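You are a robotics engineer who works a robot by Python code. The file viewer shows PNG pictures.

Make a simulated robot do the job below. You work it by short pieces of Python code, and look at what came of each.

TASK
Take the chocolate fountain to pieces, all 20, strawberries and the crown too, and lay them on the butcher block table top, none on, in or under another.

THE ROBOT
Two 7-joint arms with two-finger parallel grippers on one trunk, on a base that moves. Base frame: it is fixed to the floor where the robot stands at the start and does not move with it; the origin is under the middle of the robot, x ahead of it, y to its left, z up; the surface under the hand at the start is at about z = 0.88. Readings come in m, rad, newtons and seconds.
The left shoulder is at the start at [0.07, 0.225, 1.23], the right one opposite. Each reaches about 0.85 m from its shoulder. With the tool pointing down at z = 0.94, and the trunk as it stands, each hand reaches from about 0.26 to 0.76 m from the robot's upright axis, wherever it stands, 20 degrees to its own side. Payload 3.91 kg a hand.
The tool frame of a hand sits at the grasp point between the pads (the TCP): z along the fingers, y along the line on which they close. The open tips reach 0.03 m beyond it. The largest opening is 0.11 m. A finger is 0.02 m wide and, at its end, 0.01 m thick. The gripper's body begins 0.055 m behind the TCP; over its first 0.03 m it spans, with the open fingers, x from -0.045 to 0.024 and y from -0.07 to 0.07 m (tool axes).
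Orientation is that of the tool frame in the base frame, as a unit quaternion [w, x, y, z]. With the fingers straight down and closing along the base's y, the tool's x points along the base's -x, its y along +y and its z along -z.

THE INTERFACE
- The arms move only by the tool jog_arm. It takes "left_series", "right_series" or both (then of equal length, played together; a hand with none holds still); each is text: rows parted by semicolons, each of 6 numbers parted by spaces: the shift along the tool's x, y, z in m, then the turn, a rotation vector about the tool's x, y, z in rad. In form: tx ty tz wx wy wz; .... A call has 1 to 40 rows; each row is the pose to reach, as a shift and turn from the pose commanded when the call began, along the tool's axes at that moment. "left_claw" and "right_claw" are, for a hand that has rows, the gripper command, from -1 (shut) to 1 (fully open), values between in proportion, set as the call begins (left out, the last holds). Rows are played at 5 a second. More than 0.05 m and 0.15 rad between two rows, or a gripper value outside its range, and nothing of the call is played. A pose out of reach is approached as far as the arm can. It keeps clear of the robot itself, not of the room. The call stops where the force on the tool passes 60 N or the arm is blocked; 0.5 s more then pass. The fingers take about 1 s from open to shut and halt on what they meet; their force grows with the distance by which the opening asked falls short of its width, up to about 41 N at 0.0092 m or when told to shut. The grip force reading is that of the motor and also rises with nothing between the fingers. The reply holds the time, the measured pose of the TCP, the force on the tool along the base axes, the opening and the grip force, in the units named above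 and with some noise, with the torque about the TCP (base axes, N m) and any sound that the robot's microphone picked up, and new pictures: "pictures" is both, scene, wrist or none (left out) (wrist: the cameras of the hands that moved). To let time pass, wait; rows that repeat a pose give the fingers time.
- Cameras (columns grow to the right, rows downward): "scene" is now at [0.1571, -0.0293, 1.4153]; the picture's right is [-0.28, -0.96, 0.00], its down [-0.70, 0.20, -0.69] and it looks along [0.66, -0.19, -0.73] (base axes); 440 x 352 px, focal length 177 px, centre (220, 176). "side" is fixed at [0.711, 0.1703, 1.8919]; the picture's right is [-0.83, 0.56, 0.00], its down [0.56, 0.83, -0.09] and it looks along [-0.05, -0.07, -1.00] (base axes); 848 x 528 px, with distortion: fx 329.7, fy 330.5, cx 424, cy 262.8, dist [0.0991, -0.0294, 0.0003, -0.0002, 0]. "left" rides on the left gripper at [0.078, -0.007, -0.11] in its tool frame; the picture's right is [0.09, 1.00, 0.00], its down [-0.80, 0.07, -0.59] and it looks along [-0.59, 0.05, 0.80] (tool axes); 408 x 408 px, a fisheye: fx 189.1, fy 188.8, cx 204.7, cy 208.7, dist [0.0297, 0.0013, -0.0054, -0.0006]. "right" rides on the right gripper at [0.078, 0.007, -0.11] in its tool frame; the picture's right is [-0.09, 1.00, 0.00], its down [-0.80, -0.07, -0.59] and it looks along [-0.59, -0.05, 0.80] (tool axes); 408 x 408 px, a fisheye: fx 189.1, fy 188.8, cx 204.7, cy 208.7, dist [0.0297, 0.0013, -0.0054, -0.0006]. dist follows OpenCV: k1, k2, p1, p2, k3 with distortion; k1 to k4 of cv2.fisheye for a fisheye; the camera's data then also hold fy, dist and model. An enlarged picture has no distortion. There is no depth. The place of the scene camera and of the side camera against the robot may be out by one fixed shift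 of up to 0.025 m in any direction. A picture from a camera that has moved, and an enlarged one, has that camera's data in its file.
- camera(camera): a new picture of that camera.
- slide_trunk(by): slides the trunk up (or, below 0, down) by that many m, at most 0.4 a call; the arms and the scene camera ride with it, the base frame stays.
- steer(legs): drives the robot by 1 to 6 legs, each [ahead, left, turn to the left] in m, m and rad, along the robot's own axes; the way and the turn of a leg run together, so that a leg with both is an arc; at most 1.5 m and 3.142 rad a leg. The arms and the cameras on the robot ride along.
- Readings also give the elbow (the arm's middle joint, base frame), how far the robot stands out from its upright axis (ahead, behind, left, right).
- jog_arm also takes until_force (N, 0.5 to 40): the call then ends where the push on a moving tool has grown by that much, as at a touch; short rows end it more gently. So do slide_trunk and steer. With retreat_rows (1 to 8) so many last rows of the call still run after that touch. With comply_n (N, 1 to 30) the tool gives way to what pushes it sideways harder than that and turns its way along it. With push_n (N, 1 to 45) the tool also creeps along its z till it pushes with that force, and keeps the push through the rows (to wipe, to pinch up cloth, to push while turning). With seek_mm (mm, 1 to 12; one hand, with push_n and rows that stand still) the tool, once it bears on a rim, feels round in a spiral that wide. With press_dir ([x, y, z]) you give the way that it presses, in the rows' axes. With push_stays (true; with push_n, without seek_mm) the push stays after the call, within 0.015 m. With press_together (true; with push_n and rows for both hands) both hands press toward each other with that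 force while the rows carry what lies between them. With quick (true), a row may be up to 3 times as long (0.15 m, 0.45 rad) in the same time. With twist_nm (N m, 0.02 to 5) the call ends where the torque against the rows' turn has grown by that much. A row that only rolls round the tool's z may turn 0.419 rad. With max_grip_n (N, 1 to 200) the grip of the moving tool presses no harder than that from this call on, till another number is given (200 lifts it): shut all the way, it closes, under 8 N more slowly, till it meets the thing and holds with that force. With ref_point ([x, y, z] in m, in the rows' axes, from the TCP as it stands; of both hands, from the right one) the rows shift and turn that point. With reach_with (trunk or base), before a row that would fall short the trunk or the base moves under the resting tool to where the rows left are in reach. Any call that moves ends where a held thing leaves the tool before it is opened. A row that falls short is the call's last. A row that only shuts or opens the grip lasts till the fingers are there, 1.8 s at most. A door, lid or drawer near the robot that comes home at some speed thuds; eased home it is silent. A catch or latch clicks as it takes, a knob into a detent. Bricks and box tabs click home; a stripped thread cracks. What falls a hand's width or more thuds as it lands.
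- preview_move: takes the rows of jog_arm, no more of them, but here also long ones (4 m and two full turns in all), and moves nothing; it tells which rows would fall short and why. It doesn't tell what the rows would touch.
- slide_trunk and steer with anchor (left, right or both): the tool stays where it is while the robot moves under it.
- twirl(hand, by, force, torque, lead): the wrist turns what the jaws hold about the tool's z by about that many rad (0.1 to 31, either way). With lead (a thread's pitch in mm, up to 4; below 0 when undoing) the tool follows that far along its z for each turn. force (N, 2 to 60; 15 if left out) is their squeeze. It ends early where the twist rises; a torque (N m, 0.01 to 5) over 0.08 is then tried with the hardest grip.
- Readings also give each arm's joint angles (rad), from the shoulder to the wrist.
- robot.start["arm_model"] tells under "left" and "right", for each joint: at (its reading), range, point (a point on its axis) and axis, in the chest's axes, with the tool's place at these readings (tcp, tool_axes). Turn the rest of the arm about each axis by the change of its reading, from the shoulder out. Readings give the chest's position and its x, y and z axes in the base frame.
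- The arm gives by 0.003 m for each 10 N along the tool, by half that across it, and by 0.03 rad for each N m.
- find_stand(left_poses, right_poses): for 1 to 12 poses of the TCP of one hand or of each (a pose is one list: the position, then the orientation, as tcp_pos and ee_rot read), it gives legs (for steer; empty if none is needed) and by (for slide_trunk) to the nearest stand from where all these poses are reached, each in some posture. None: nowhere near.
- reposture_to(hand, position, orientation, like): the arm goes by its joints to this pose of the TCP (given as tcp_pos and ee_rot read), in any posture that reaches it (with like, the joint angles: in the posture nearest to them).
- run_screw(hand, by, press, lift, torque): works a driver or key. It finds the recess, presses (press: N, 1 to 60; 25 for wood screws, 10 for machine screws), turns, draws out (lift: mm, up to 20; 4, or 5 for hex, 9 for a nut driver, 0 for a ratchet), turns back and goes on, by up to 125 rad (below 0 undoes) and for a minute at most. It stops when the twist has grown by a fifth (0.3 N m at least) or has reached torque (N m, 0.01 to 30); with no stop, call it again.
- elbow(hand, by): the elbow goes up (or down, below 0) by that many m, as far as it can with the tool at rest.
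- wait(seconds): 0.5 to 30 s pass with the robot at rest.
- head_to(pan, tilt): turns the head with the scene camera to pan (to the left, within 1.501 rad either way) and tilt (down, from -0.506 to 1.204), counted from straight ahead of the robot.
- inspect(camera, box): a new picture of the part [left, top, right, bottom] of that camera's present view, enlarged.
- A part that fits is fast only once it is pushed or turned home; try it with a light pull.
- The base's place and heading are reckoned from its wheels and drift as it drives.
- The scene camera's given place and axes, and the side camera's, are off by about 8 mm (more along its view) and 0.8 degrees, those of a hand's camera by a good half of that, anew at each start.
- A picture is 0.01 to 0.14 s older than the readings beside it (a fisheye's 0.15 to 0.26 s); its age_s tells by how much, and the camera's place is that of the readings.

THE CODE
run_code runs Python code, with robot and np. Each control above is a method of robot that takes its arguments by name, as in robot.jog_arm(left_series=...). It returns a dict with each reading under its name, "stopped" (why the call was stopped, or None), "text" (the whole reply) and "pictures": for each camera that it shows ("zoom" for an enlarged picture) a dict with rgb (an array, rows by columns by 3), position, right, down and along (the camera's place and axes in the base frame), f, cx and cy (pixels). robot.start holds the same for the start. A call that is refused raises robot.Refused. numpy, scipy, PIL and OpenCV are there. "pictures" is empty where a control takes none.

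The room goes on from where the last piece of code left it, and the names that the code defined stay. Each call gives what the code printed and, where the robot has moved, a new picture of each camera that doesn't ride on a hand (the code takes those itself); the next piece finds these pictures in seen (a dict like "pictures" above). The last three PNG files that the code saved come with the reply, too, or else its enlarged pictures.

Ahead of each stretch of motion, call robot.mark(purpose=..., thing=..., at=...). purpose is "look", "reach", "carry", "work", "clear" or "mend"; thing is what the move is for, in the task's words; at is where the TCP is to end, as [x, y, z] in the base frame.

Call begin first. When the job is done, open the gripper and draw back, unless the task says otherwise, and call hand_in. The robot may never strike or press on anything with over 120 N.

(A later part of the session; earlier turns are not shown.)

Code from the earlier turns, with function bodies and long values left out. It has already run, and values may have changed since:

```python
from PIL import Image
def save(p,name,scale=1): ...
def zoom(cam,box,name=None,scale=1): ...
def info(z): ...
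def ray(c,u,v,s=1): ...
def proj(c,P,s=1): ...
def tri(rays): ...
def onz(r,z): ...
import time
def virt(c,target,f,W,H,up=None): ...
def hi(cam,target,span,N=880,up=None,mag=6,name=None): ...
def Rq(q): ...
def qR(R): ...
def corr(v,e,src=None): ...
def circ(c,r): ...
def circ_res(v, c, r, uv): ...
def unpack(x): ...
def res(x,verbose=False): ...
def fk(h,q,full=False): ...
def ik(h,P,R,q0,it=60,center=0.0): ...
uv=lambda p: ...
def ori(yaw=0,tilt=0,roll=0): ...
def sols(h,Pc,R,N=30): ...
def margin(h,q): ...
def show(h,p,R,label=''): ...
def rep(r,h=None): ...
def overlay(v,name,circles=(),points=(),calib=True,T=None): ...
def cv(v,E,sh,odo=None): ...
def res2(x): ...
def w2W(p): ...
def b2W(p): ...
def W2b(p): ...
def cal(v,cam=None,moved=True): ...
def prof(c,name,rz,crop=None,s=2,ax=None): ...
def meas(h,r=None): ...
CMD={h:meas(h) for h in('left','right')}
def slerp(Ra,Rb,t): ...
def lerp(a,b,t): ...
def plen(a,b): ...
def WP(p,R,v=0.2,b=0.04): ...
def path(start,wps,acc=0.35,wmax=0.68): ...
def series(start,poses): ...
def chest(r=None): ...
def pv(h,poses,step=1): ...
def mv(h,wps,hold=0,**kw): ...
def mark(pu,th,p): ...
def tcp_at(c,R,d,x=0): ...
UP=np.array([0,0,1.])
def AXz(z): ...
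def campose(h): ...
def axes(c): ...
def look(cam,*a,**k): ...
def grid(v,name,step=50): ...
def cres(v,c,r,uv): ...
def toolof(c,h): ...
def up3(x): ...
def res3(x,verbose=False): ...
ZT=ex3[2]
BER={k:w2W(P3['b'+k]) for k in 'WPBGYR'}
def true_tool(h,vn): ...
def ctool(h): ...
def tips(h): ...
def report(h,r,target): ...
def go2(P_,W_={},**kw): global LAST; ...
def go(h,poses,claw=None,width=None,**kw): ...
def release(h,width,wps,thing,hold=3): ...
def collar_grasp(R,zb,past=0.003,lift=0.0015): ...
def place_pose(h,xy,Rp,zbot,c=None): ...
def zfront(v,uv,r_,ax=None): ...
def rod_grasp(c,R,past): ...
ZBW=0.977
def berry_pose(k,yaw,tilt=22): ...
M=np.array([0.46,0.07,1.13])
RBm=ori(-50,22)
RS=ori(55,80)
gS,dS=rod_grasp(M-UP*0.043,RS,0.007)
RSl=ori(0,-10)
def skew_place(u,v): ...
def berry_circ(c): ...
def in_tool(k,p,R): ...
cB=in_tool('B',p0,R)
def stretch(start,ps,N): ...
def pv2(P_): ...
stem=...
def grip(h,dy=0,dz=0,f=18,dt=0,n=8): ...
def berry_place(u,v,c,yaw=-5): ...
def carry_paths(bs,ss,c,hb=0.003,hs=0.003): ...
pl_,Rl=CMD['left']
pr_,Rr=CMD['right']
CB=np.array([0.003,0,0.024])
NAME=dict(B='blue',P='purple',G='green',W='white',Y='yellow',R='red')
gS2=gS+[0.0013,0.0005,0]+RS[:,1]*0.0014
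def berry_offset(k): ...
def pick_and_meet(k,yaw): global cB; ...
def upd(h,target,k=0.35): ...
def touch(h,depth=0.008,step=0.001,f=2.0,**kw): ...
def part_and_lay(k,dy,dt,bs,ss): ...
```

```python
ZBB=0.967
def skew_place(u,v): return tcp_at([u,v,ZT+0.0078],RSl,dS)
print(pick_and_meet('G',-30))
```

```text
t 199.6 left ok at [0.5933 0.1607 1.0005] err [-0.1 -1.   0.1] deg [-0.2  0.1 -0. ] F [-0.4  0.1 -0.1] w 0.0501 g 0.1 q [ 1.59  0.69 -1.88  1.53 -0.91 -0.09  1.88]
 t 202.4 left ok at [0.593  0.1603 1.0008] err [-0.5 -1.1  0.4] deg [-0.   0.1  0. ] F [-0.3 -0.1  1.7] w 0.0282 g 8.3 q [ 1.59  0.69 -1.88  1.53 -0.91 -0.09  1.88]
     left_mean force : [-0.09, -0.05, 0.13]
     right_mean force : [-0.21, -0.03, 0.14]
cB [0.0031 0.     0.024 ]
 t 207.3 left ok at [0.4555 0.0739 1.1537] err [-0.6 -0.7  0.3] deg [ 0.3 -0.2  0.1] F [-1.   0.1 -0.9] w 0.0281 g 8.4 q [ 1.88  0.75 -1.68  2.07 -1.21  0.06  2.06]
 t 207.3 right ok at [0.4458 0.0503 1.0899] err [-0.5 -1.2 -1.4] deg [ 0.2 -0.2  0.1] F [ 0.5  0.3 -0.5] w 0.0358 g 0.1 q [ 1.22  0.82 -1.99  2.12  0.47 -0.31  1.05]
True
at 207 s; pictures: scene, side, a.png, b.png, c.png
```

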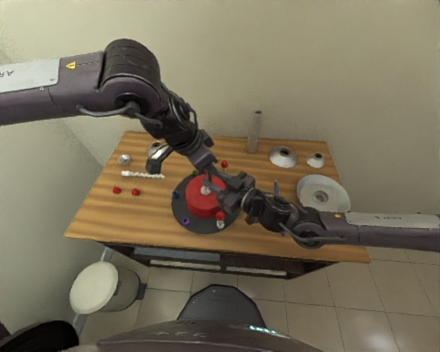

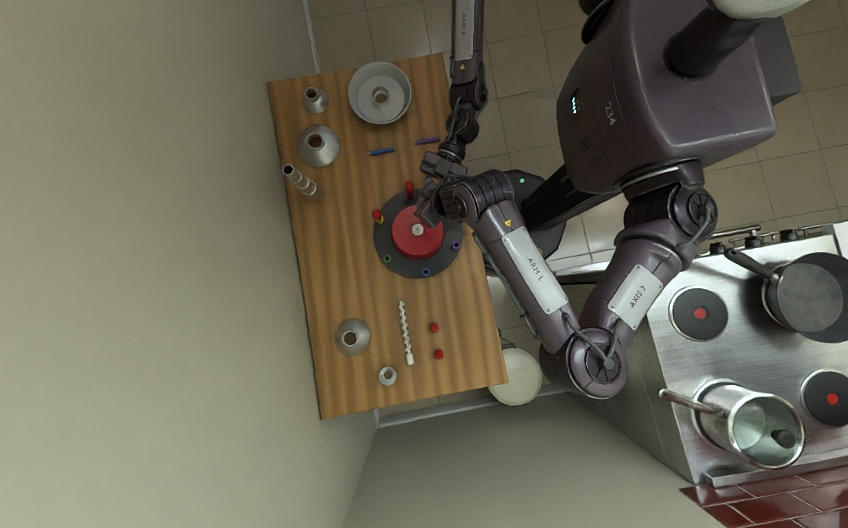

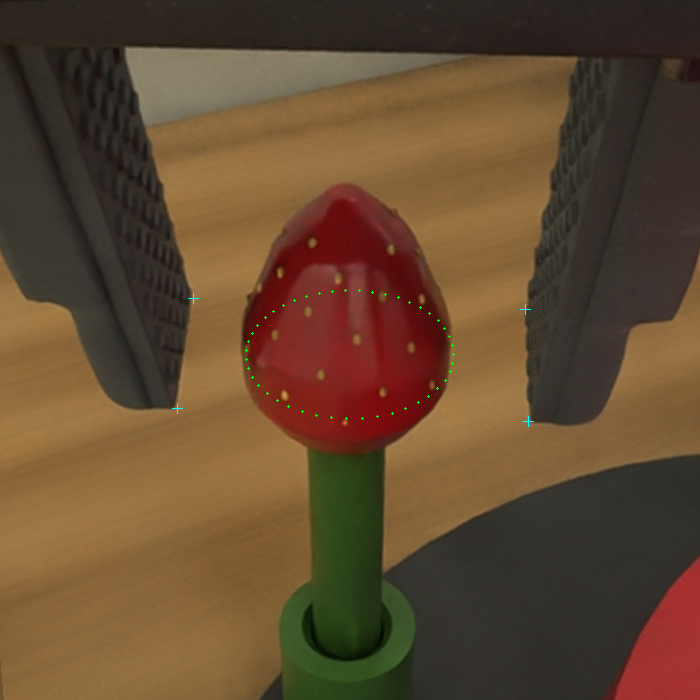

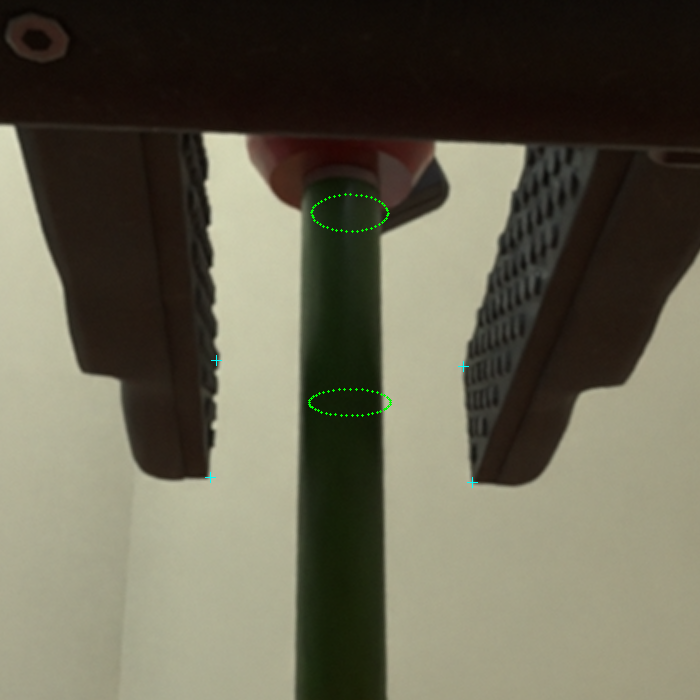

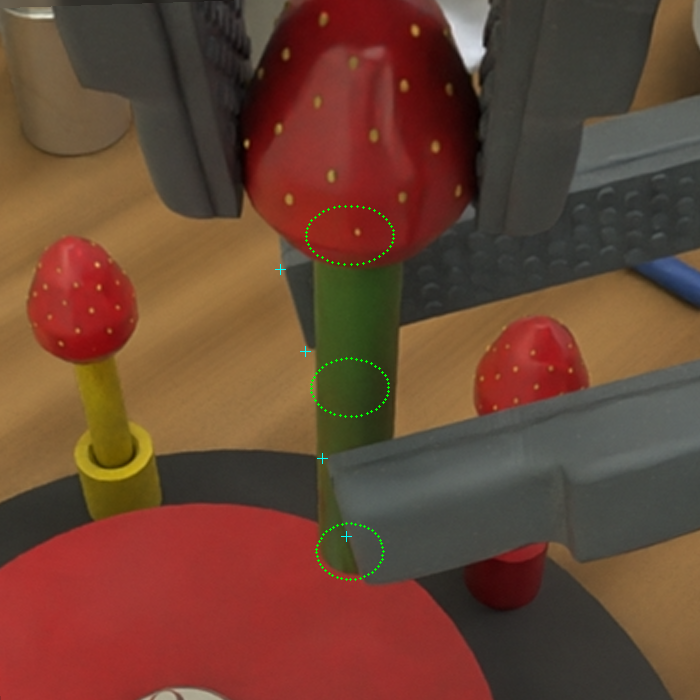

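```python
ok=part_and_lay('G',0,-0.0013,(0.495,0.31),(0.56,-0.137))
print(ok)
if ok:
    gS2=gS2-RS[:,2]*0.001
    im=np.hstack([np.array(Image.open(n_)) for n_ in('a.png','b.png')])
    print(pick_and_meet('R',-50))
    im2=np.array(Image.open('a.png').resize((500,500))); 
    b_,c_=Image.open('b.png').copy(),Image.open('c.png').copy()
    save(np.hstack([im,im2]),'a.png'); b_.save('b.png'); c_.save('c.png')
```

```text
t 209.1 right ok at [0.4464 0.0503 1.0909] err [ 1.   0.3 -0.1] deg [ 0.1 -0.1 -0. ] F [0.1 0.9 0.5] w 0.0105 g 21.2 q [ 1.22  0.82 -1.99  2.12  0.47 -0.3   1.05]
     left_mean force : [-0.48, 0.25, -0.08]
     right_mean force : [0.39, -0.03, 0.37]
 t 211.2 left ok at [0.455  0.0739 1.1803] err [-0.9 -0.5 -0.2] deg [ 0.1 -0.1  0.1] F [-0.3  0.4  0.2] w 0.0281 g 8.2 q [ 1.92  0.74 -1.64  2.06 -1.26  0.12  2.08]
     heard : pop
 t 216.2 left ok at [0.4896 0.3101 0.9149] err [ 0.7 -0.4 -0.2] deg [-0.  -0.1  0.1] F [-0.5 -0.4  0. ] w 0.0281 g 8.3 q [ 1.44  1.14 -2.01  1.82 -0.69 -0.37  2.03]
 t 216.2 right ok at [ 0.5637 -0.1379  0.9136] err [-0.5 -0.9  0.3] deg [-0.1 -0.3 -0.1] F [ 0.7 -0.5  0. ] w 0.0105 g 21.1 q [ 1.47  0.16 -2.08  0.83 -1.24  0.38  2.28]
 t 217.7 left STOP stopped in row 5 (left hand): the force on the tool changed by as much as was asked; the comman at [0.4892 0.3087 0.9113] err [ 0.  -1.6  4.3] deg [-0.  -0.1  0.1] F [-0.3 -0.3  1. ] w 0.0281 g 8.5 q [ 1.44  1.13 -2.    1.81 -0.69 -0.37  2.02]
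expected 0.9125656889973137
 t 219.1 right STOP stopped in row 5 (right hand): the force on the tool changed by as much as was asked; the comma at [ 0.565  -0.1373  0.9115] err [ 0.9 -0.   5.1] deg [-0.1 -0.2 -0.1] F [-0.7 -0.1 -0.5] w 0.0105 g 20.4 q [ 1.46  0.16 -2.08  0.81 -1.23  0.38  2.28]
expected 0.9111399786929607
 t 221.9 left ok at [0.4895 0.3099 0.9666] err [ 0.3 -0.5  0.3] deg [-0.1  0.   0. ] F [-0.4 -0.5  0.2] w 0.0499 g 0.0 q [ 1.53  1.2  -1.93  1.91 -0.86 -0.35  2.08]
 t 221.9 right ok at [ 0.5643 -0.1382  0.9566] err [ 0.2 -0.9  0.1] deg [-0.1 -0.2 -0.1] F [-0.7 -0.1  0.4] w 0.0277 g 0.1 q [ 1.55  0.21 -2.03  0.92 -1.31  0.37  2.3 ]
True
 t 226.3 left ok at [ 0.4884 -0.026   0.9995] err [-0.9 -1.  -0.9] deg [0.2 0.  0.1] F [-0.5 -0.2  0.6] w 0.0499 g 0.0 q [ 1.57  0.36 -1.85  1.7  -0.94 -0.21  2.  ]
 t 228.7 left ok at [ 0.4886 -0.0249  1.0009] err [-0.4  0.4  0.8] deg [ 0.2 -0.1 -0.1] F [ 0.1 -0.2 -1. ] w 0.0291 g 9.7 q [ 1.57  0.36 -1.85  1.71 -0.95 -0.21  1.99]
     left_mean force : [0.08, -0.09, 0.01]
     right_mean force : [0.04, -0.07, -0.22]
cB [0.0029 0.     0.0237]
 t 232.9 left ok at [0.4556 0.0749 1.1537] err [-0.4  0.2  0.6] deg [ 0.3 -0.1 -0.1] F [ 0.1  0.6 -0.5] w 0.0291 g 9.7 q [ 1.85  0.75 -1.65  2.07 -1.23  0.05  2.06]
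 t 232.9 right ok at [0.4444 0.0508 1.0913] err [-1.3  0.1 -0.1] deg [-0.3 -0.1  0.2] F [ 0.  -0.5  0. ] w 0.0355 g 0.0 q [ 1.23  0.82 -2.    2.12  0.47 -0.31  1.05]
True
at 233 s; pictures: scene, side, a.png, b.png, c.png
```

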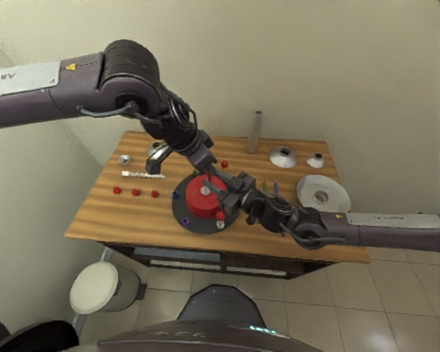

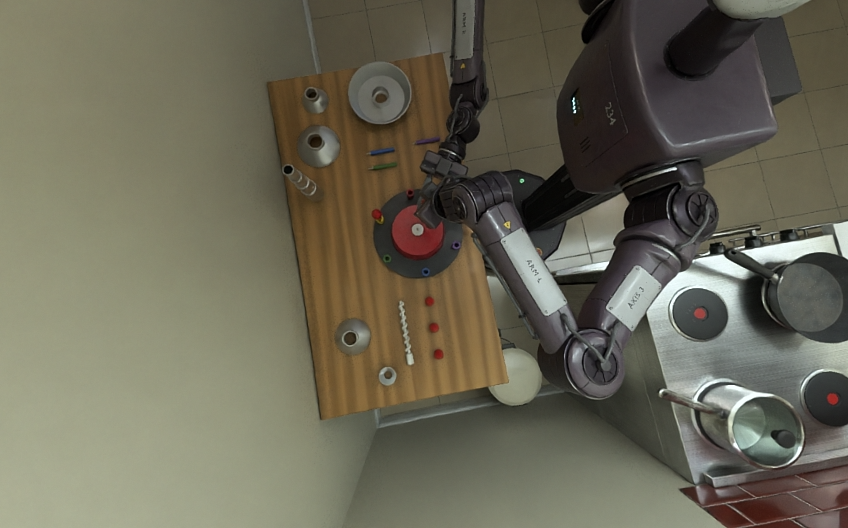

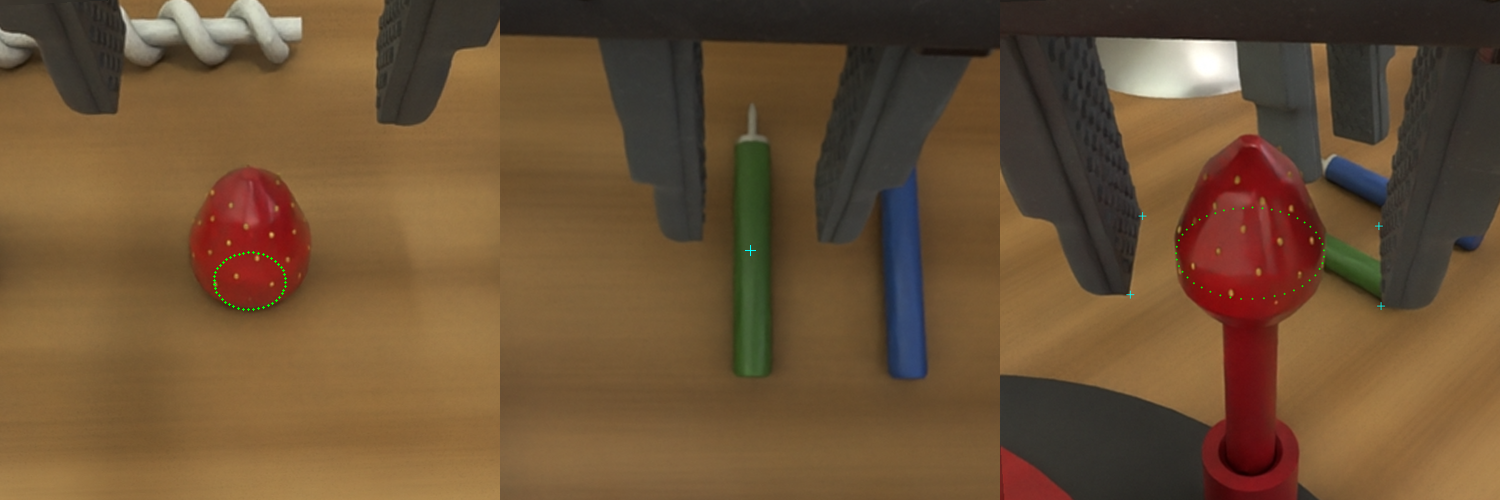

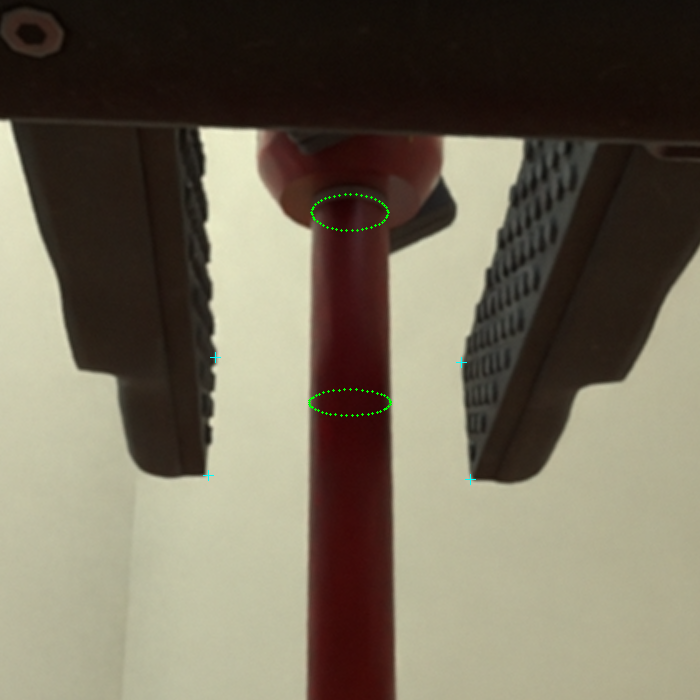

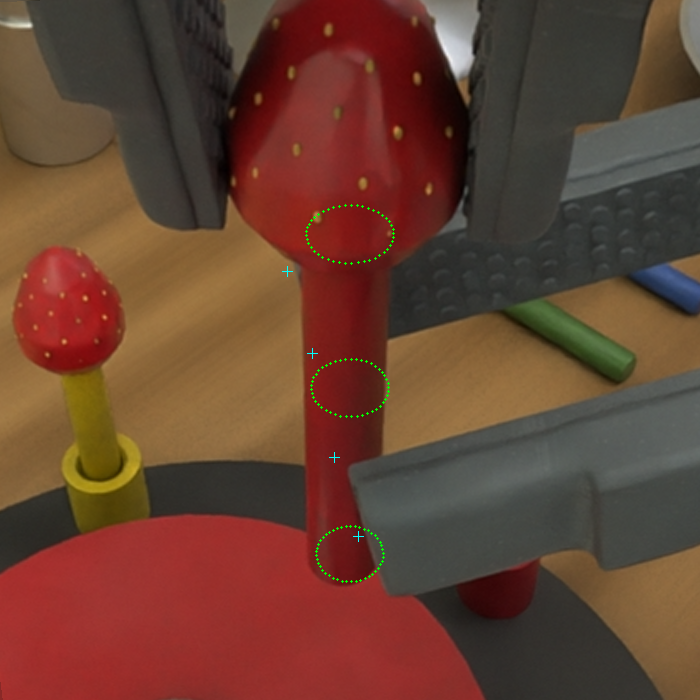

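```python
def cycle(k,dy,dt,bs,ss,nxt=None,yaw=None):
    ok=part_and_lay(k,dy,dt,bs,ss); print(ok)
    if ok and nxt:
        im=np.hstack([np.array(Image.open(n_)) for n_ in('a.png','b.png')])
        ok=pick_and_meet(nxt,yaw); print(ok)
        im2=np.array(Image.open('a.png').resize((500,500)))
        b_,c_=Image.open('b.png').copy(),Image.open('c.png').copy()
        save(np.hstack([im,im2]),'a.png'); b_.save('b.png'); c_.save('c.png')
gS2=gS2+RS[:,2]*0.0007-RS[:,1]*0.001
cycle('R',-0.0016,0.0027,(0.405,0.47),(0.41,-0.143),'Y',-40)
```

```text
t 235.1 right ok at [0.4478 0.0523 1.0905] err [-0.3  0.3 -0.4] deg [-0.1 -0.   0.2] F [ 0.2 -1.1  0.7] w 0.0111 g 19.0 q [ 1.23  0.81 -1.99  2.11  0.46 -0.31  1.06]
     left_mean force : [0.51, -0.36, -0.13]
     right_mean force : [-0.45, 0.43, 0.08]
 t 237.1 left ok at [0.4553 0.0747 1.1795] err [-0.6 -0.1 -0.8] deg [ 0.2 -0.1  0.1] F [-0.7  0.  -0.3] w 0.0291 g 9.2 q [ 1.89  0.75 -1.61  2.06 -1.28  0.11  2.07]
     heard : pop
 t 241.9 left ok at [0.401  0.4704 0.9145] err [ 2.1 -0.1 -0.2] deg [ 0.1 -0.1 -0.3] F [-0.4 -0.5 -0.3] w 0.0291 g 10.6 q [ 1.48  1.62 -2.09  1.83 -0.58 -0.16  1.57]
 t 241.9 right ok at [ 0.4143 -0.1417  0.9114] err [ 0.1  1.3 -1.9] deg [-0.1  0.1 -0.4] F [ 0.2 -0.5  0.3] w 0.0108 g 18.4 q [ 1.48  0.56 -1.98  1.66 -1.2   0.04  2.66]
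 t 243.2 left STOP stopped in row 4 (left hand): the force on the tool changed by as much as was asked; the comman at [0.3991 0.4712 0.9115] err [-0.5  0.7  4.9] deg [ 0.   0.  -0.2] F [-0.5 -0.   0.7] w 0.0291 g 9.6 q [ 1.48  1.62 -2.1   1.82 -0.57 -0.16  1.58]
expected 0.912211369912911
 t 244.4 right STOP stopped in row 3 (right hand): the force on the tool changed by as much as was asked; the comma at [ 0.4143 -0.141   0.9109] err [-0.   1.6  5.2] deg [ 0.1  0.1 -0.3] F [ 0.3 -0.4 -0.6] w 0.0108 g 18.7 q [ 1.48  0.56 -1.98  1.65 -1.2   0.04  2.66]
expected 0.9111399786929607
 t 247.4 left ok at [0.3995 0.4688 0.9667] err [-0.1 -1.7  0.2] deg [-0.1  0.  -0.2] F [-0.1 -0.7 -0.2] w 0.0499 g 0.1 q [ 1.54  1.72 -1.96  1.92 -0.78 -0.15  1.59]
 t 247.4 right ok at [ 0.4146 -0.1419  0.9548] err [ 0.3  0.6 -1.1] deg [-0.1  0.  -0.3] F [-0.7 -0.2  1.1] w 0.0278 g 0.0 q [ 1.55  0.6  -1.93  1.73 -1.29  0.09  2.7 ]
True
 t 252.1 left ok at [0.5938 0.0381 1.0014] err [-1.3 -0.   1. ] deg [0.2 0.1 0.1] F [ 0.4 -0.2 -0.6] w 0.0499 g 0.0 q [ 1.56  0.39 -1.82  1.39 -0.95 -0.09  1.86]
 t 254.3 left ok at [0.5956 0.0366 1.0009] err [ 0.9 -1.6  0.2] deg [ 0.3  0.  -0.1] F [ 0.  -0.1 -0.6] w 0.0291 g 5.7 q [ 1.56  0.39 -1.82  1.38 -0.95 -0.09  1.86]
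     left_mean force : [-0.1, -0.02, -0.03]
     right_mean force : [0.23, -0.18, 0.29]
cB [0.0028 0.     0.0245]
 t 258.7 left ok at [0.4545 0.0755 1.1532] err [-1.2  0.4 -0.5] deg [ 0.  -0.2 -0.1] F [ 0.4  0.5 -0.2] w 0.029 g 5.4 q [ 1.83  0.76 -1.63  2.08 -1.24  0.04  2.05]
 t 258.7 right ok at [0.4475 0.0509 1.0912] err [ 0.6  0.2 -0.1] deg [ 0. -0.  0.] F [-0.2 -1.1 -1.2] w 0.0357 g 0.1 q [ 1.2   0.82 -1.96  2.12  0.44 -0.31  1.05]
True
at 259 s; pictures: scene, side, a.png, b.png, c.png
```

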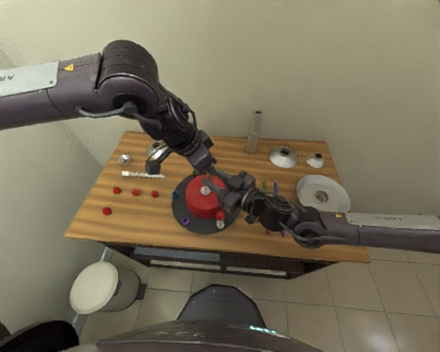

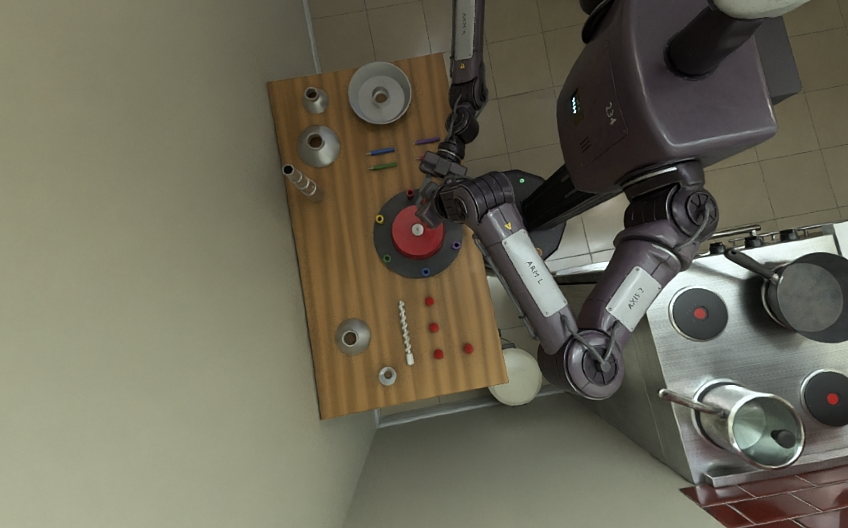

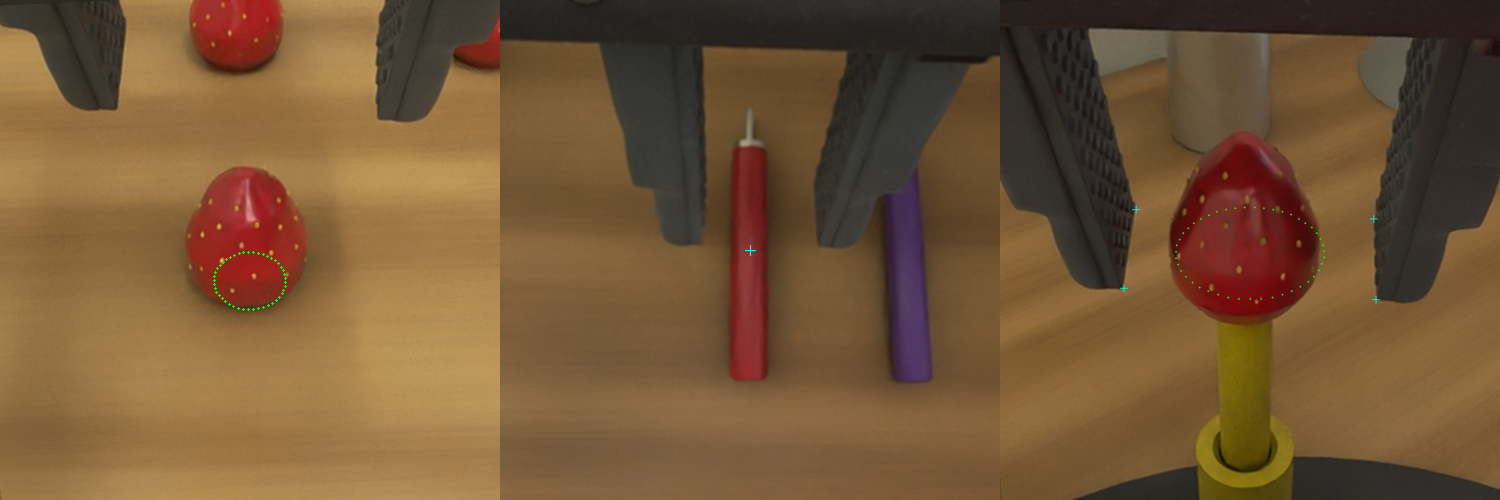

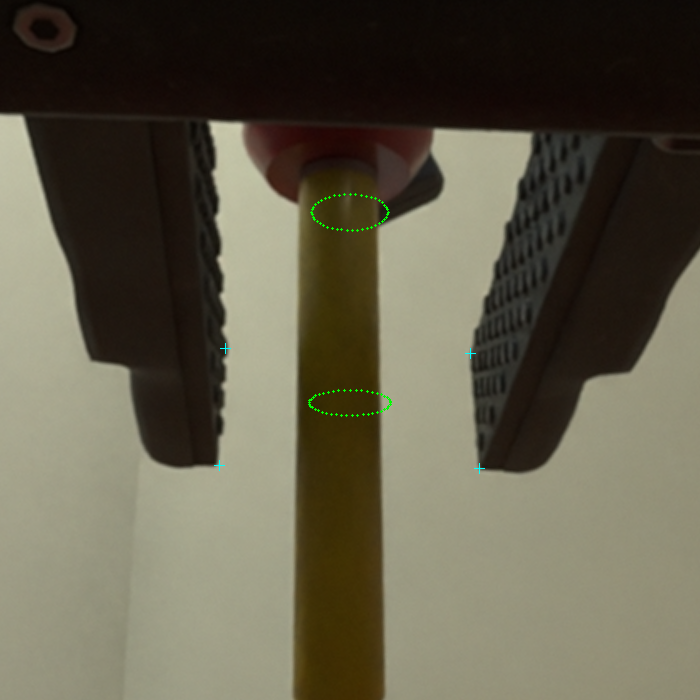

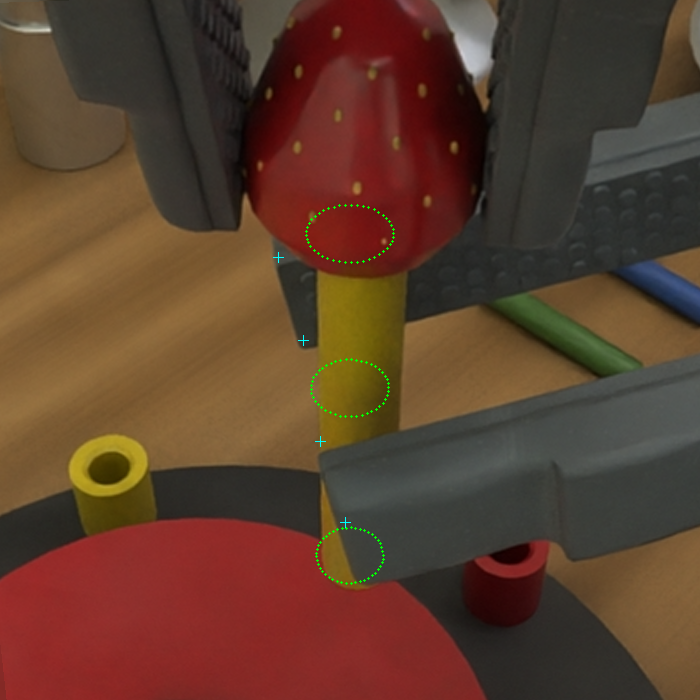

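```python
gS2=gS2-RS[:,2]*0.0008+RS[:,1]*0.0005
cycle('Y',0.0014,-0.003,(0.405,0.39),(0.56,-0.088),'W',-55)
```

```text
t 260.8 right ok at [0.4456 0.0496 1.0933] err [1.3 0.5 1.5] deg [-0.  -0.1 -0.1] F [0.9 0.4 0.2] w 0.0111 g 18.3 q [ 1.2   0.83 -1.96  2.13  0.44 -0.31  1.04]
     left_mean force : [-0.21, -0.2, 0.02]
     right_mean force : [0.09, 0.12, -0.11]
 t 263.1 left ok at [0.4549 0.0749 1.1807] err [-0.4 -0.3  0.2] deg [-0.1 -0.1 -0.1] F [-0.2  0.3 -0.1] w 0.029 g 5.4 q [ 1.93  0.75 -1.65  2.07 -1.24  0.13  2.07]
     heard : pop
 t 267.8 left ok at [0.3991 0.3892 0.916 ] err [ 0.7 -1.4  0.6] deg [-0.2  0.1 -0.3] F [-0.2 -0.3  0.3] w 0.029 g 5.2 q [ 1.4   1.54 -2.04  1.99 -0.58 -0.34  1.74]
 t 267.8 right ok at [ 0.563  -0.0881  0.9137] err [-1.2 -0.1  0.4] deg [ 0.2  0.2 -0.1] F [-0.1 -0.   1.5] w 0.0107 g 18.7 q [ 1.45  0.02 -2.09  0.71 -1.25  0.43  2.32]
 t 269.4 left STOP stopped in row 6 (left hand): the force on the tool changed by as much as was asked; the comman at [0.4007 0.3901 0.9123] err [2.  0.  4.7] deg [-0.1  0.1 -0.2] F [ 1.4 -0.5  0.4] w 0.029 g 5.5 q [ 1.4   1.53 -2.04  1.98 -0.57 -0.34  1.74]
expected 0.9128747729624253
 t 270.9 right STOP stopped in row 5 (right hand): the force on the tool changed by as much as was asked; the comma at [ 0.5636 -0.0875  0.9103] err [-0.2  0.5  3.8] deg [ 0.1  0.2 -0. ] F [-0.4  0.3  0.2] w 0.0107 g 19.0 q [ 1.44  0.01 -2.1   0.69 -1.24  0.43  2.31]
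expected 0.9111399786929607
 t 274.0 left ok at [0.3994 0.3898 0.968 ] err [ 0.7 -0.3  0.7] deg [-0.2  0.1 -0.1] F [ 1.1  0.2 -0.5] w 0.0501 g 0.1 q [ 1.47  1.63 -1.92  2.09 -0.78 -0.32  1.79]
 t 274.0 right ok at [ 0.5636 -0.0877  0.9564] err [-0.2  0.4  1.1] deg [-0.   0.1 -0. ] F [-0.4 -0.1 -0.1] w 0.0277 g 0.0 q [ 1.53  0.08 -2.03  0.83 -1.32  0.4   2.34]
True
 t 277.7 left ok at [0.3807 0.0349 1.0006] err [-0.7 -1.8  0.2] deg [ 0.2  0.1 -0.2] F [-0.2 -0.6  0.8] w 0.0501 g 0.0 q [ 1.48  0.66 -1.81  2.15 -1.   -0.39  1.96]
 t 279.9 left ok at [0.3807 0.035  1.0009] err [-0.5 -1.1  0.4] deg [-0.1 -0.2 -0.2] F [ 0.1  0.4 -0.1] w 0.0284 g 10.6 q [ 1.48  0.67 -1.81  2.15 -0.99 -0.4   1.96]
     left_mean force : [-0.05, 0.06, 0.16]
     right_mean force : [0.09, -0.09, 0.19]
cB [0.0033 0.     0.0239]
 t 284.8 left ok at [0.4562 0.0748 1.1525] err [ 0.   0.3 -0.9] deg [-0.2 -0.4  0. ] F [-0.2 -0.8 -0.9] w 0.0286 g 10.5 q [ 1.8   0.76 -1.6   2.07 -1.26  0.03  2.04]
 t 284.8 right ok at [0.4464 0.0495 1.0927] err [ 0.4 -0.9  1.2] deg [-0.1 -0.1 -0.1] F [ 0.2  0.1 -0.1] w 0.0356 g 0.0 q [ 1.24  0.82 -2.    2.12  0.48 -0.32  1.05]
True
at 285 s; pictures: scene, side, a.png, b.png, c.png
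```

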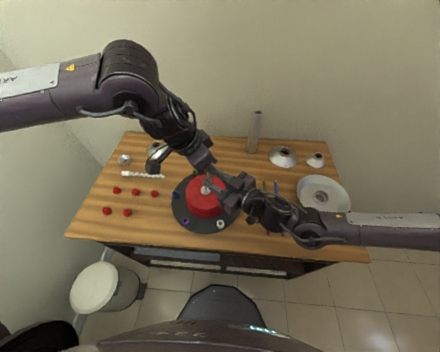

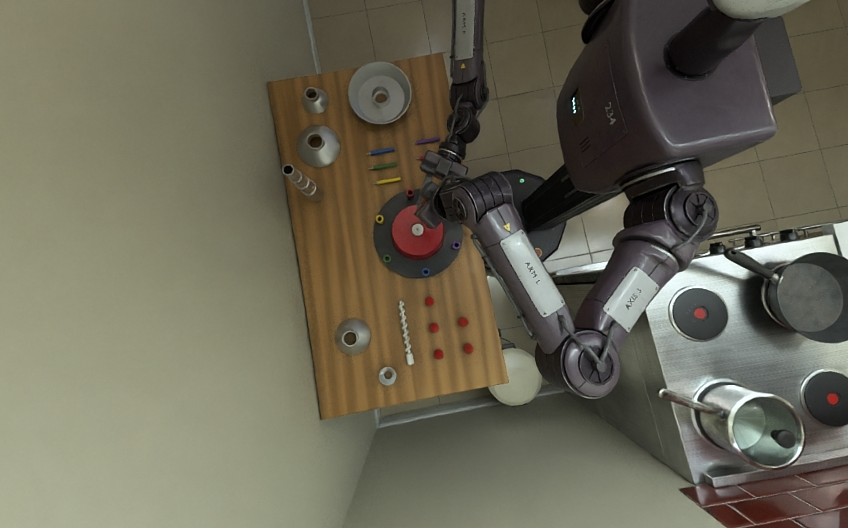

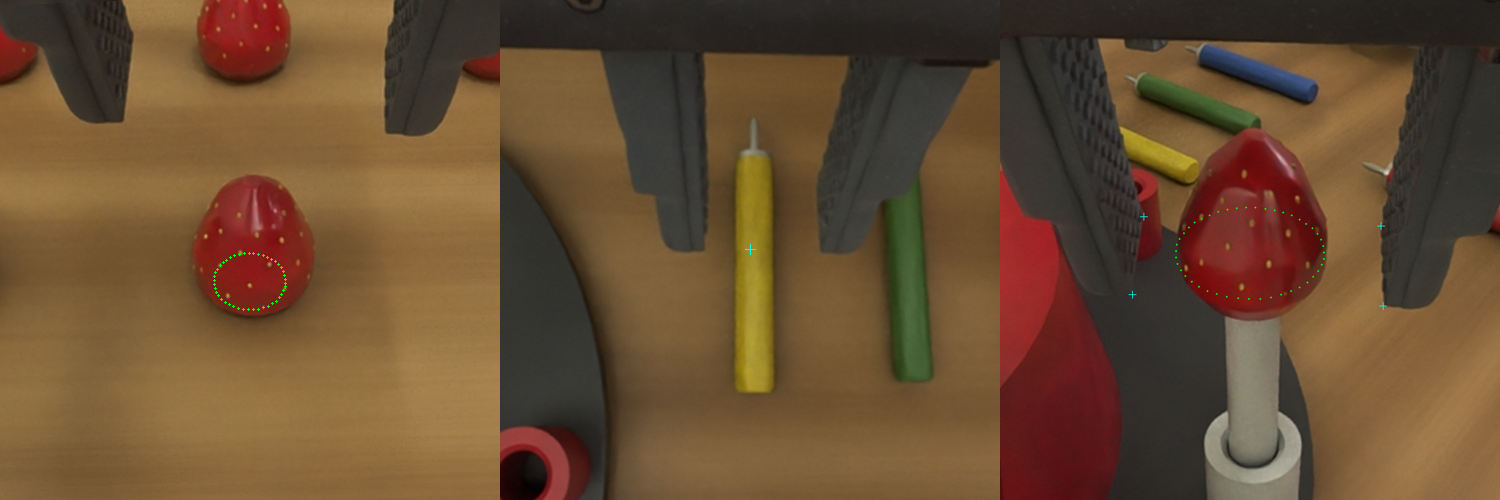

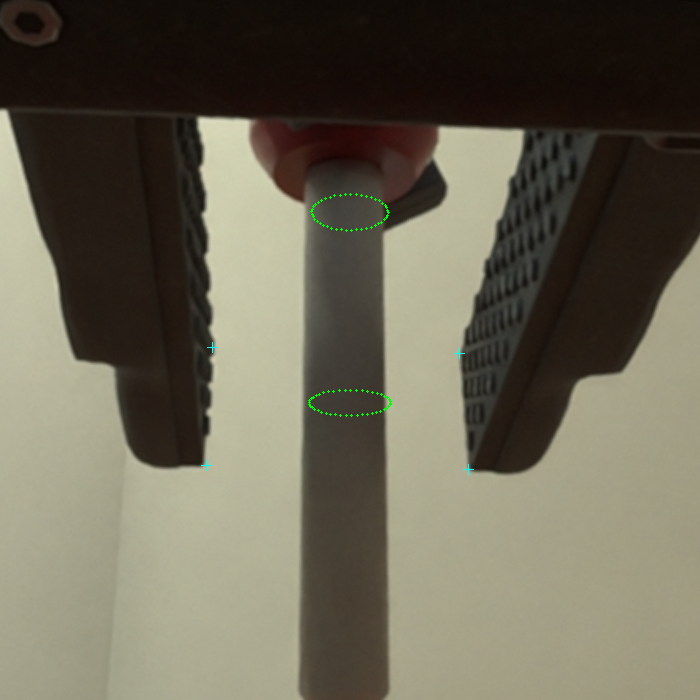

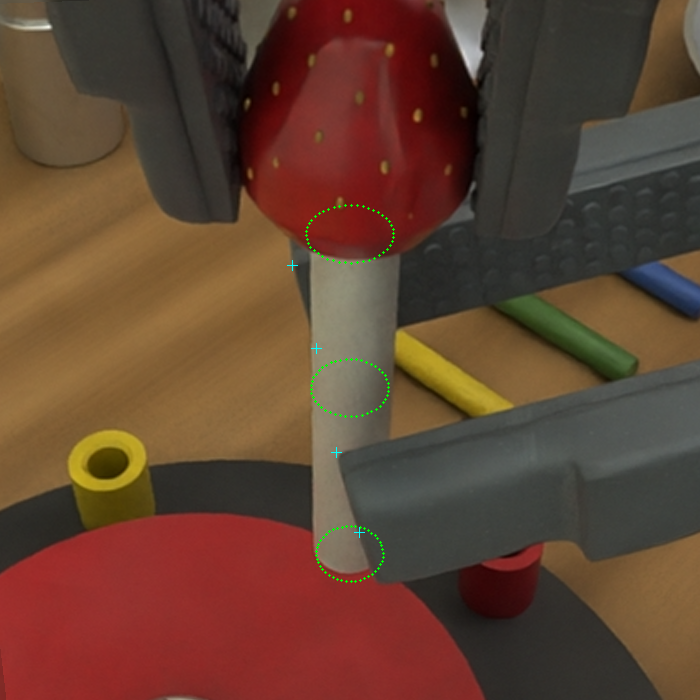

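```python
cycle('W',-0.0011,0.0003,(0.405,0.31),(0.41,-0.091))
im=np.hstack([np.array(Image.open(n_)) for n_ in('a.png','b.png')]); save(im,'a.png')
v=look('scene',AXz(0.92),0.33,'b.png',N=1000,up=UP)
v=look('left',AXz(0.91),0.3,'c.png',N=1000,up=UP)
```

```text
t 286.7 right ok at [0.4459 0.0492 1.0918] err [-1.4 -0.4 -0. ] deg [ 0.1 -0.1  0.2] F [-1.4  0.2  0.9] w 0.0107 g 19.0 q [ 1.24  0.82 -2.    2.12  0.47 -0.31  1.06]
     left_mean force : [0.43, -0.16, 0.01]
     right_mean force : [-0.4, 0.24, 0.06]
 t 288.6 left ok at [0.4557 0.0751 1.1796] err [-0.6  0.5 -0.5] deg [-0.2  0.3 -0.2] F [ 0.3  0.1 -0.1] w 0.0285 g 10.7 q [ 1.88  0.75 -1.6   2.06 -1.27  0.11  2.06]
     heard : pop
 t 293.2 left ok at [0.3988 0.313  0.9151] err [-0.4  2.5  0. ] deg [ 0.  -0.2 -0.1] F [-0.   0.6 -0.7] w 0.0285 g 10.7 q [ 1.42  1.37 -2.08  2.09 -0.61 -0.51  1.95]
 t 293.2 right ok at [ 0.4137 -0.0891  0.9121] err [-0.5  1.9 -1.2] deg [ 0.1 -0.   0.1] F [-0.3  1.3 -0.2] w 0.0107 g 19.3 q [ 1.47  0.42 -1.96  1.59 -1.2   0.06  2.75]
 t 294.8 left STOP stopped in row 5 (left hand): the force on the tool changed by as much as was asked; the comman at [0.4001 0.3115 0.9117] err [1.1 0.1 4.6] deg [0.1 0.1 0.1] F [-0.  -0.2  0.3] w 0.0285 g 10.5 q [ 1.41  1.36 -2.08  2.08 -0.6  -0.52  1.95]
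expected 0.9125943344288596
 t 295.9 right STOP stopped in row 3 (right hand): the force on the tool changed by as much as was asked; the comma at [ 0.4139 -0.0893  0.9116] err [-0.1  1.   5.7] deg [0.  0.1 0. ] F [ 0.2 -0.3 -0.1] w 0.0107 g 18.8 q [ 1.47  0.42 -1.96  1.59 -1.2   0.06  2.74]
expected 0.9111399786929607
 t 299.4 left ok at [0.399  0.3107 0.9666] err [-0.  -0.7 -0.1] deg [0.1 0.1 0.1] F [-0.2  0.5 -0.5] w 0.0506 g 0.0 q [ 1.51  1.44 -1.98  2.2  -0.83 -0.48  2.05]
 t 299.4 right ok at [ 0.416  -0.0895  0.9562] err [ 1.9  0.8 -0.4] deg [-0.1  0.1  0. ] F [-0.3  1.  -0.2] w 0.0279 g 0.1 q [ 1.54  0.45 -1.9   1.67 -1.29  0.1   2.79]
True
at 299 s; pictures: scene, side, a.png, b.png, c.png
```

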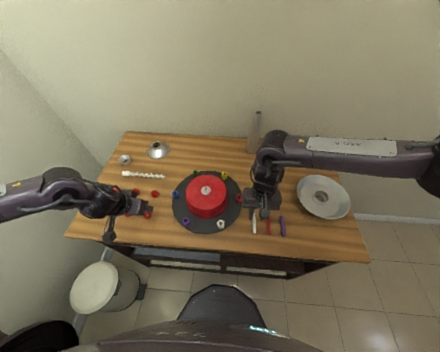

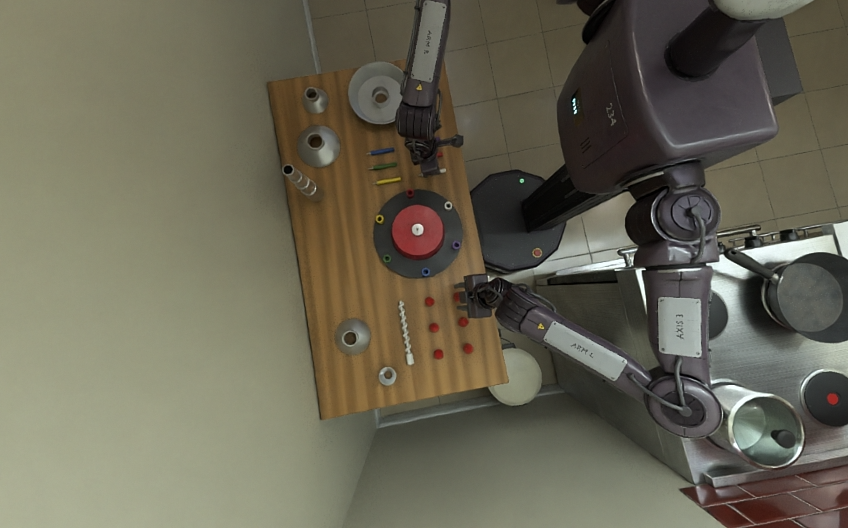

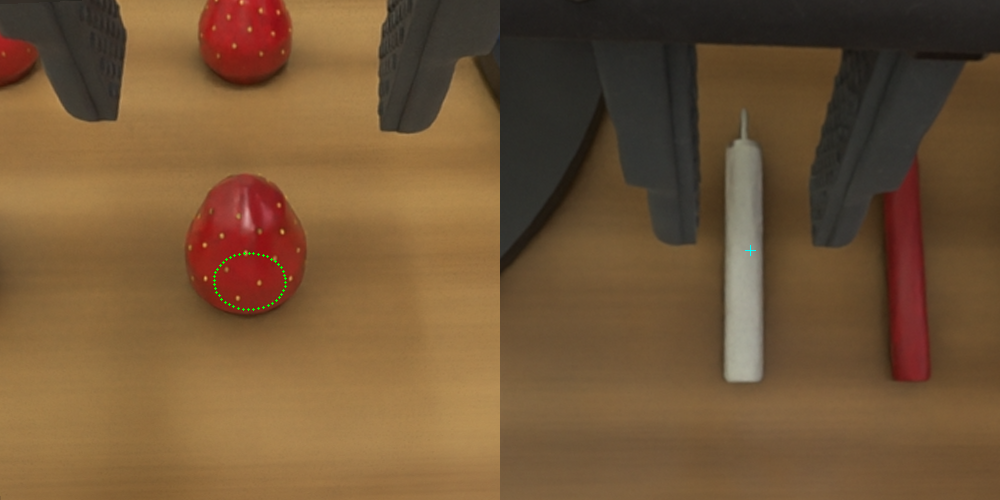

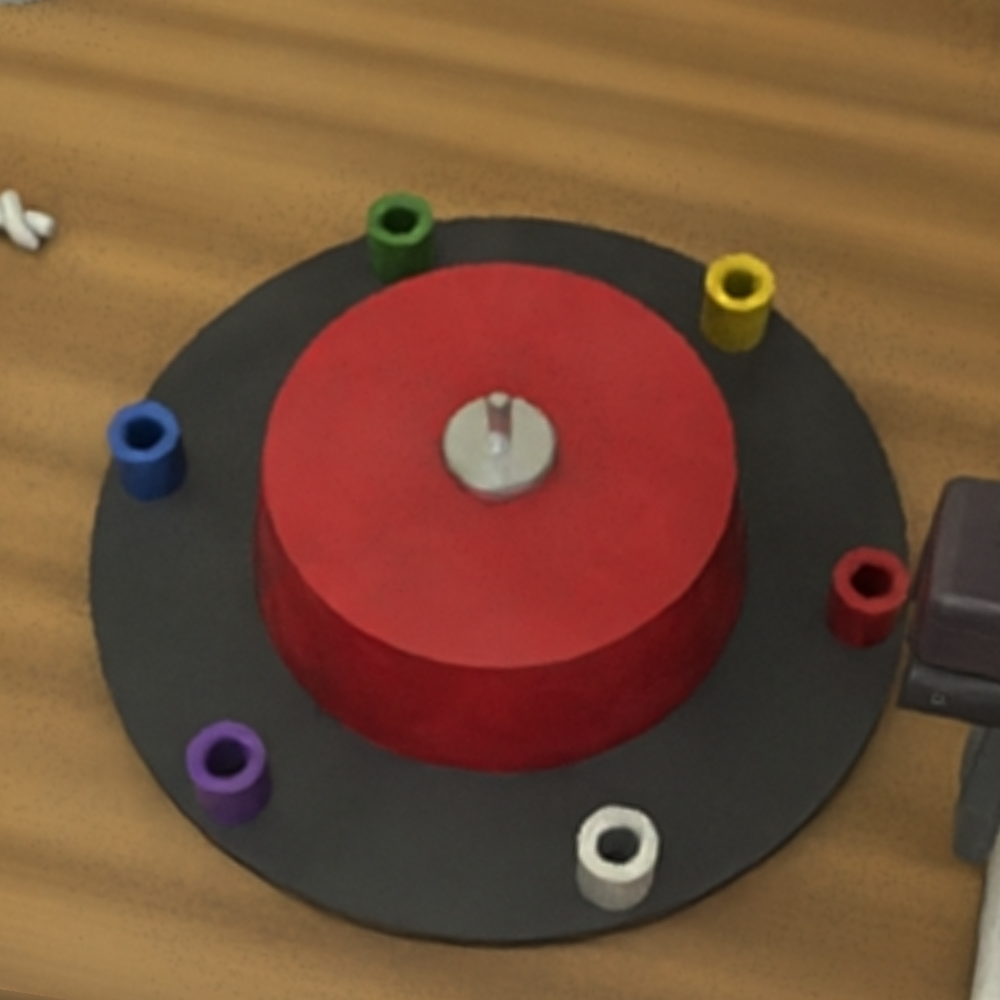

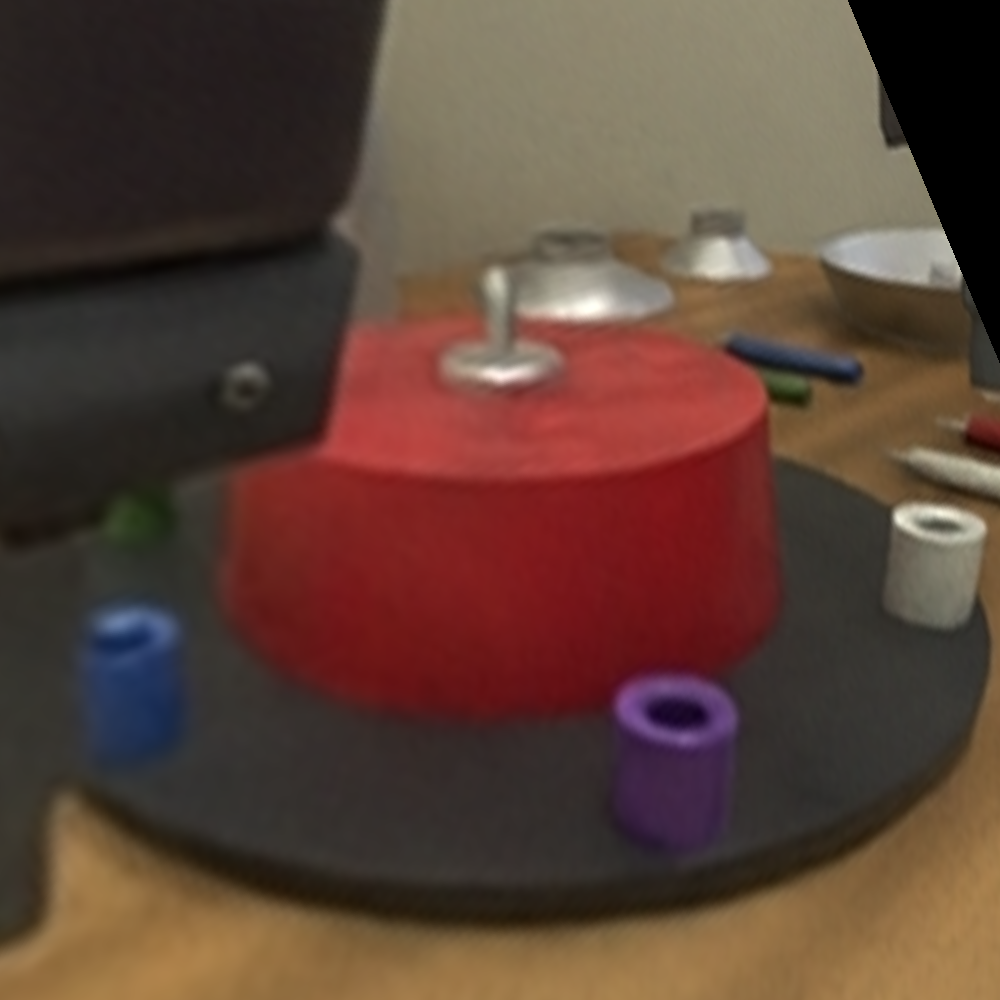

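```python
tl=np.array([0.36,0.40,1.17]); tr=np.array([0.37,-0.27,1.17])
pl_,Rl=CMD['left']; pr_,Rr=CMD['right']
PP=dict(left=path(CMD['left'],[WP(pl_+UP*0.07,Rl,b=0.06),WP(tl,ori(-15,35))]),right=path(CMD['right'],[WP(pr_+UP*0.07,Rr,b=0.06),WP(tr,ori(20,30))]))
t_=pv2(PP); print(t_)
if 'every row' in t_:
    mark('clear','pieces of the chocolate fountain',tl)
    r=go2(PP,dict(left=0.11,right=0.11))
    v=look('scene',[0.55,0.38,0.89],0.5,'a.png',N=900,up=UP)
    v=look('scene',[0.58,-0.22,0.9],0.6,'b.png',N=900,up=UP)
    z=zoom('side',[250,45,530,425],'c.png',2)
```

```text
right hand would fall short: row 10, 11 (row 10: joint 4 at its end (1 is at the shoulder); short by 0.008 m and 0.035 rad; the last pose is in reach with the trunk moved by -0.05 m; with reach_with the robot looks for a place from which the rows are in reach)
at 299 s; pictures: scene, side
```

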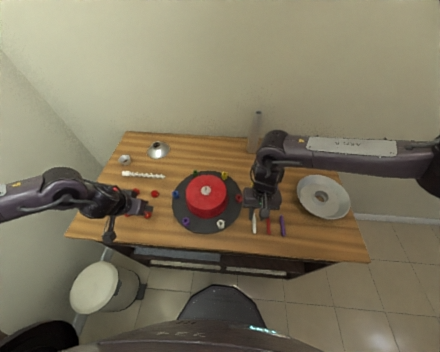

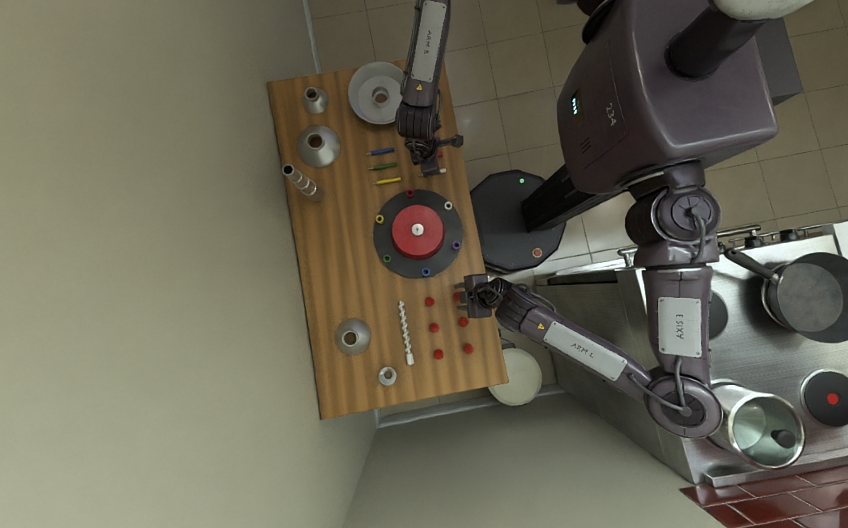

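```python
tl=np.array([0.39,0.42,1.17]); tr=np.array([0.41,-0.30,1.17])
PP=dict(left=path(CMD['left'],[WP(pl_+UP*0.07,Rl,b=0.06),WP(tl,ori(-15,22))]),right=path(CMD['right'],[WP(pr_+UP*0.07,Rr,b=0.06),WP(tr,ori(20,18))]))
t_=pv2(PP); print(t_)
if 'every row' in t_:
    mark('clear','pieces of the chocolate fountain',tl)
    r=go2(PP,dict(left=0.11,right=0.11))
    v=look('scene',[0.55,0.38,0.89],0.5,'a.png',N=900,up=UP)
    v=look('scene',[0.58,-0.22,0.9],0.6,'b.png',N=900,up=UP)
    z=zoom('side',[250,45,530,425],'c.png',2)
```

```text
every row is in reach
 t 302.6 left ok at [0.3883 0.419  1.1703] err [-1.7 -1.   0.3] deg [ 0.2  0.1 -0. ] F [ 0.7 -0.2 -0.5] w 0.1102 g 0.1 q [ 1.72  1.75 -1.4   2.14 -1.48  0.1   1.72]
 t 302.6 right ok at [ 0.411  -0.3007  1.1703] err [ 1.  -0.7  0.3] deg [ 0.1 -0.  -0.1] F [-1.  -0.2  0.2] w 0.1098 g 0.1 q [ 2.3   1.42 -2.    2.25 -1.45  0.12  2.06]
at 303 s; pictures: scene, side, a.png, b.png, c.png
```

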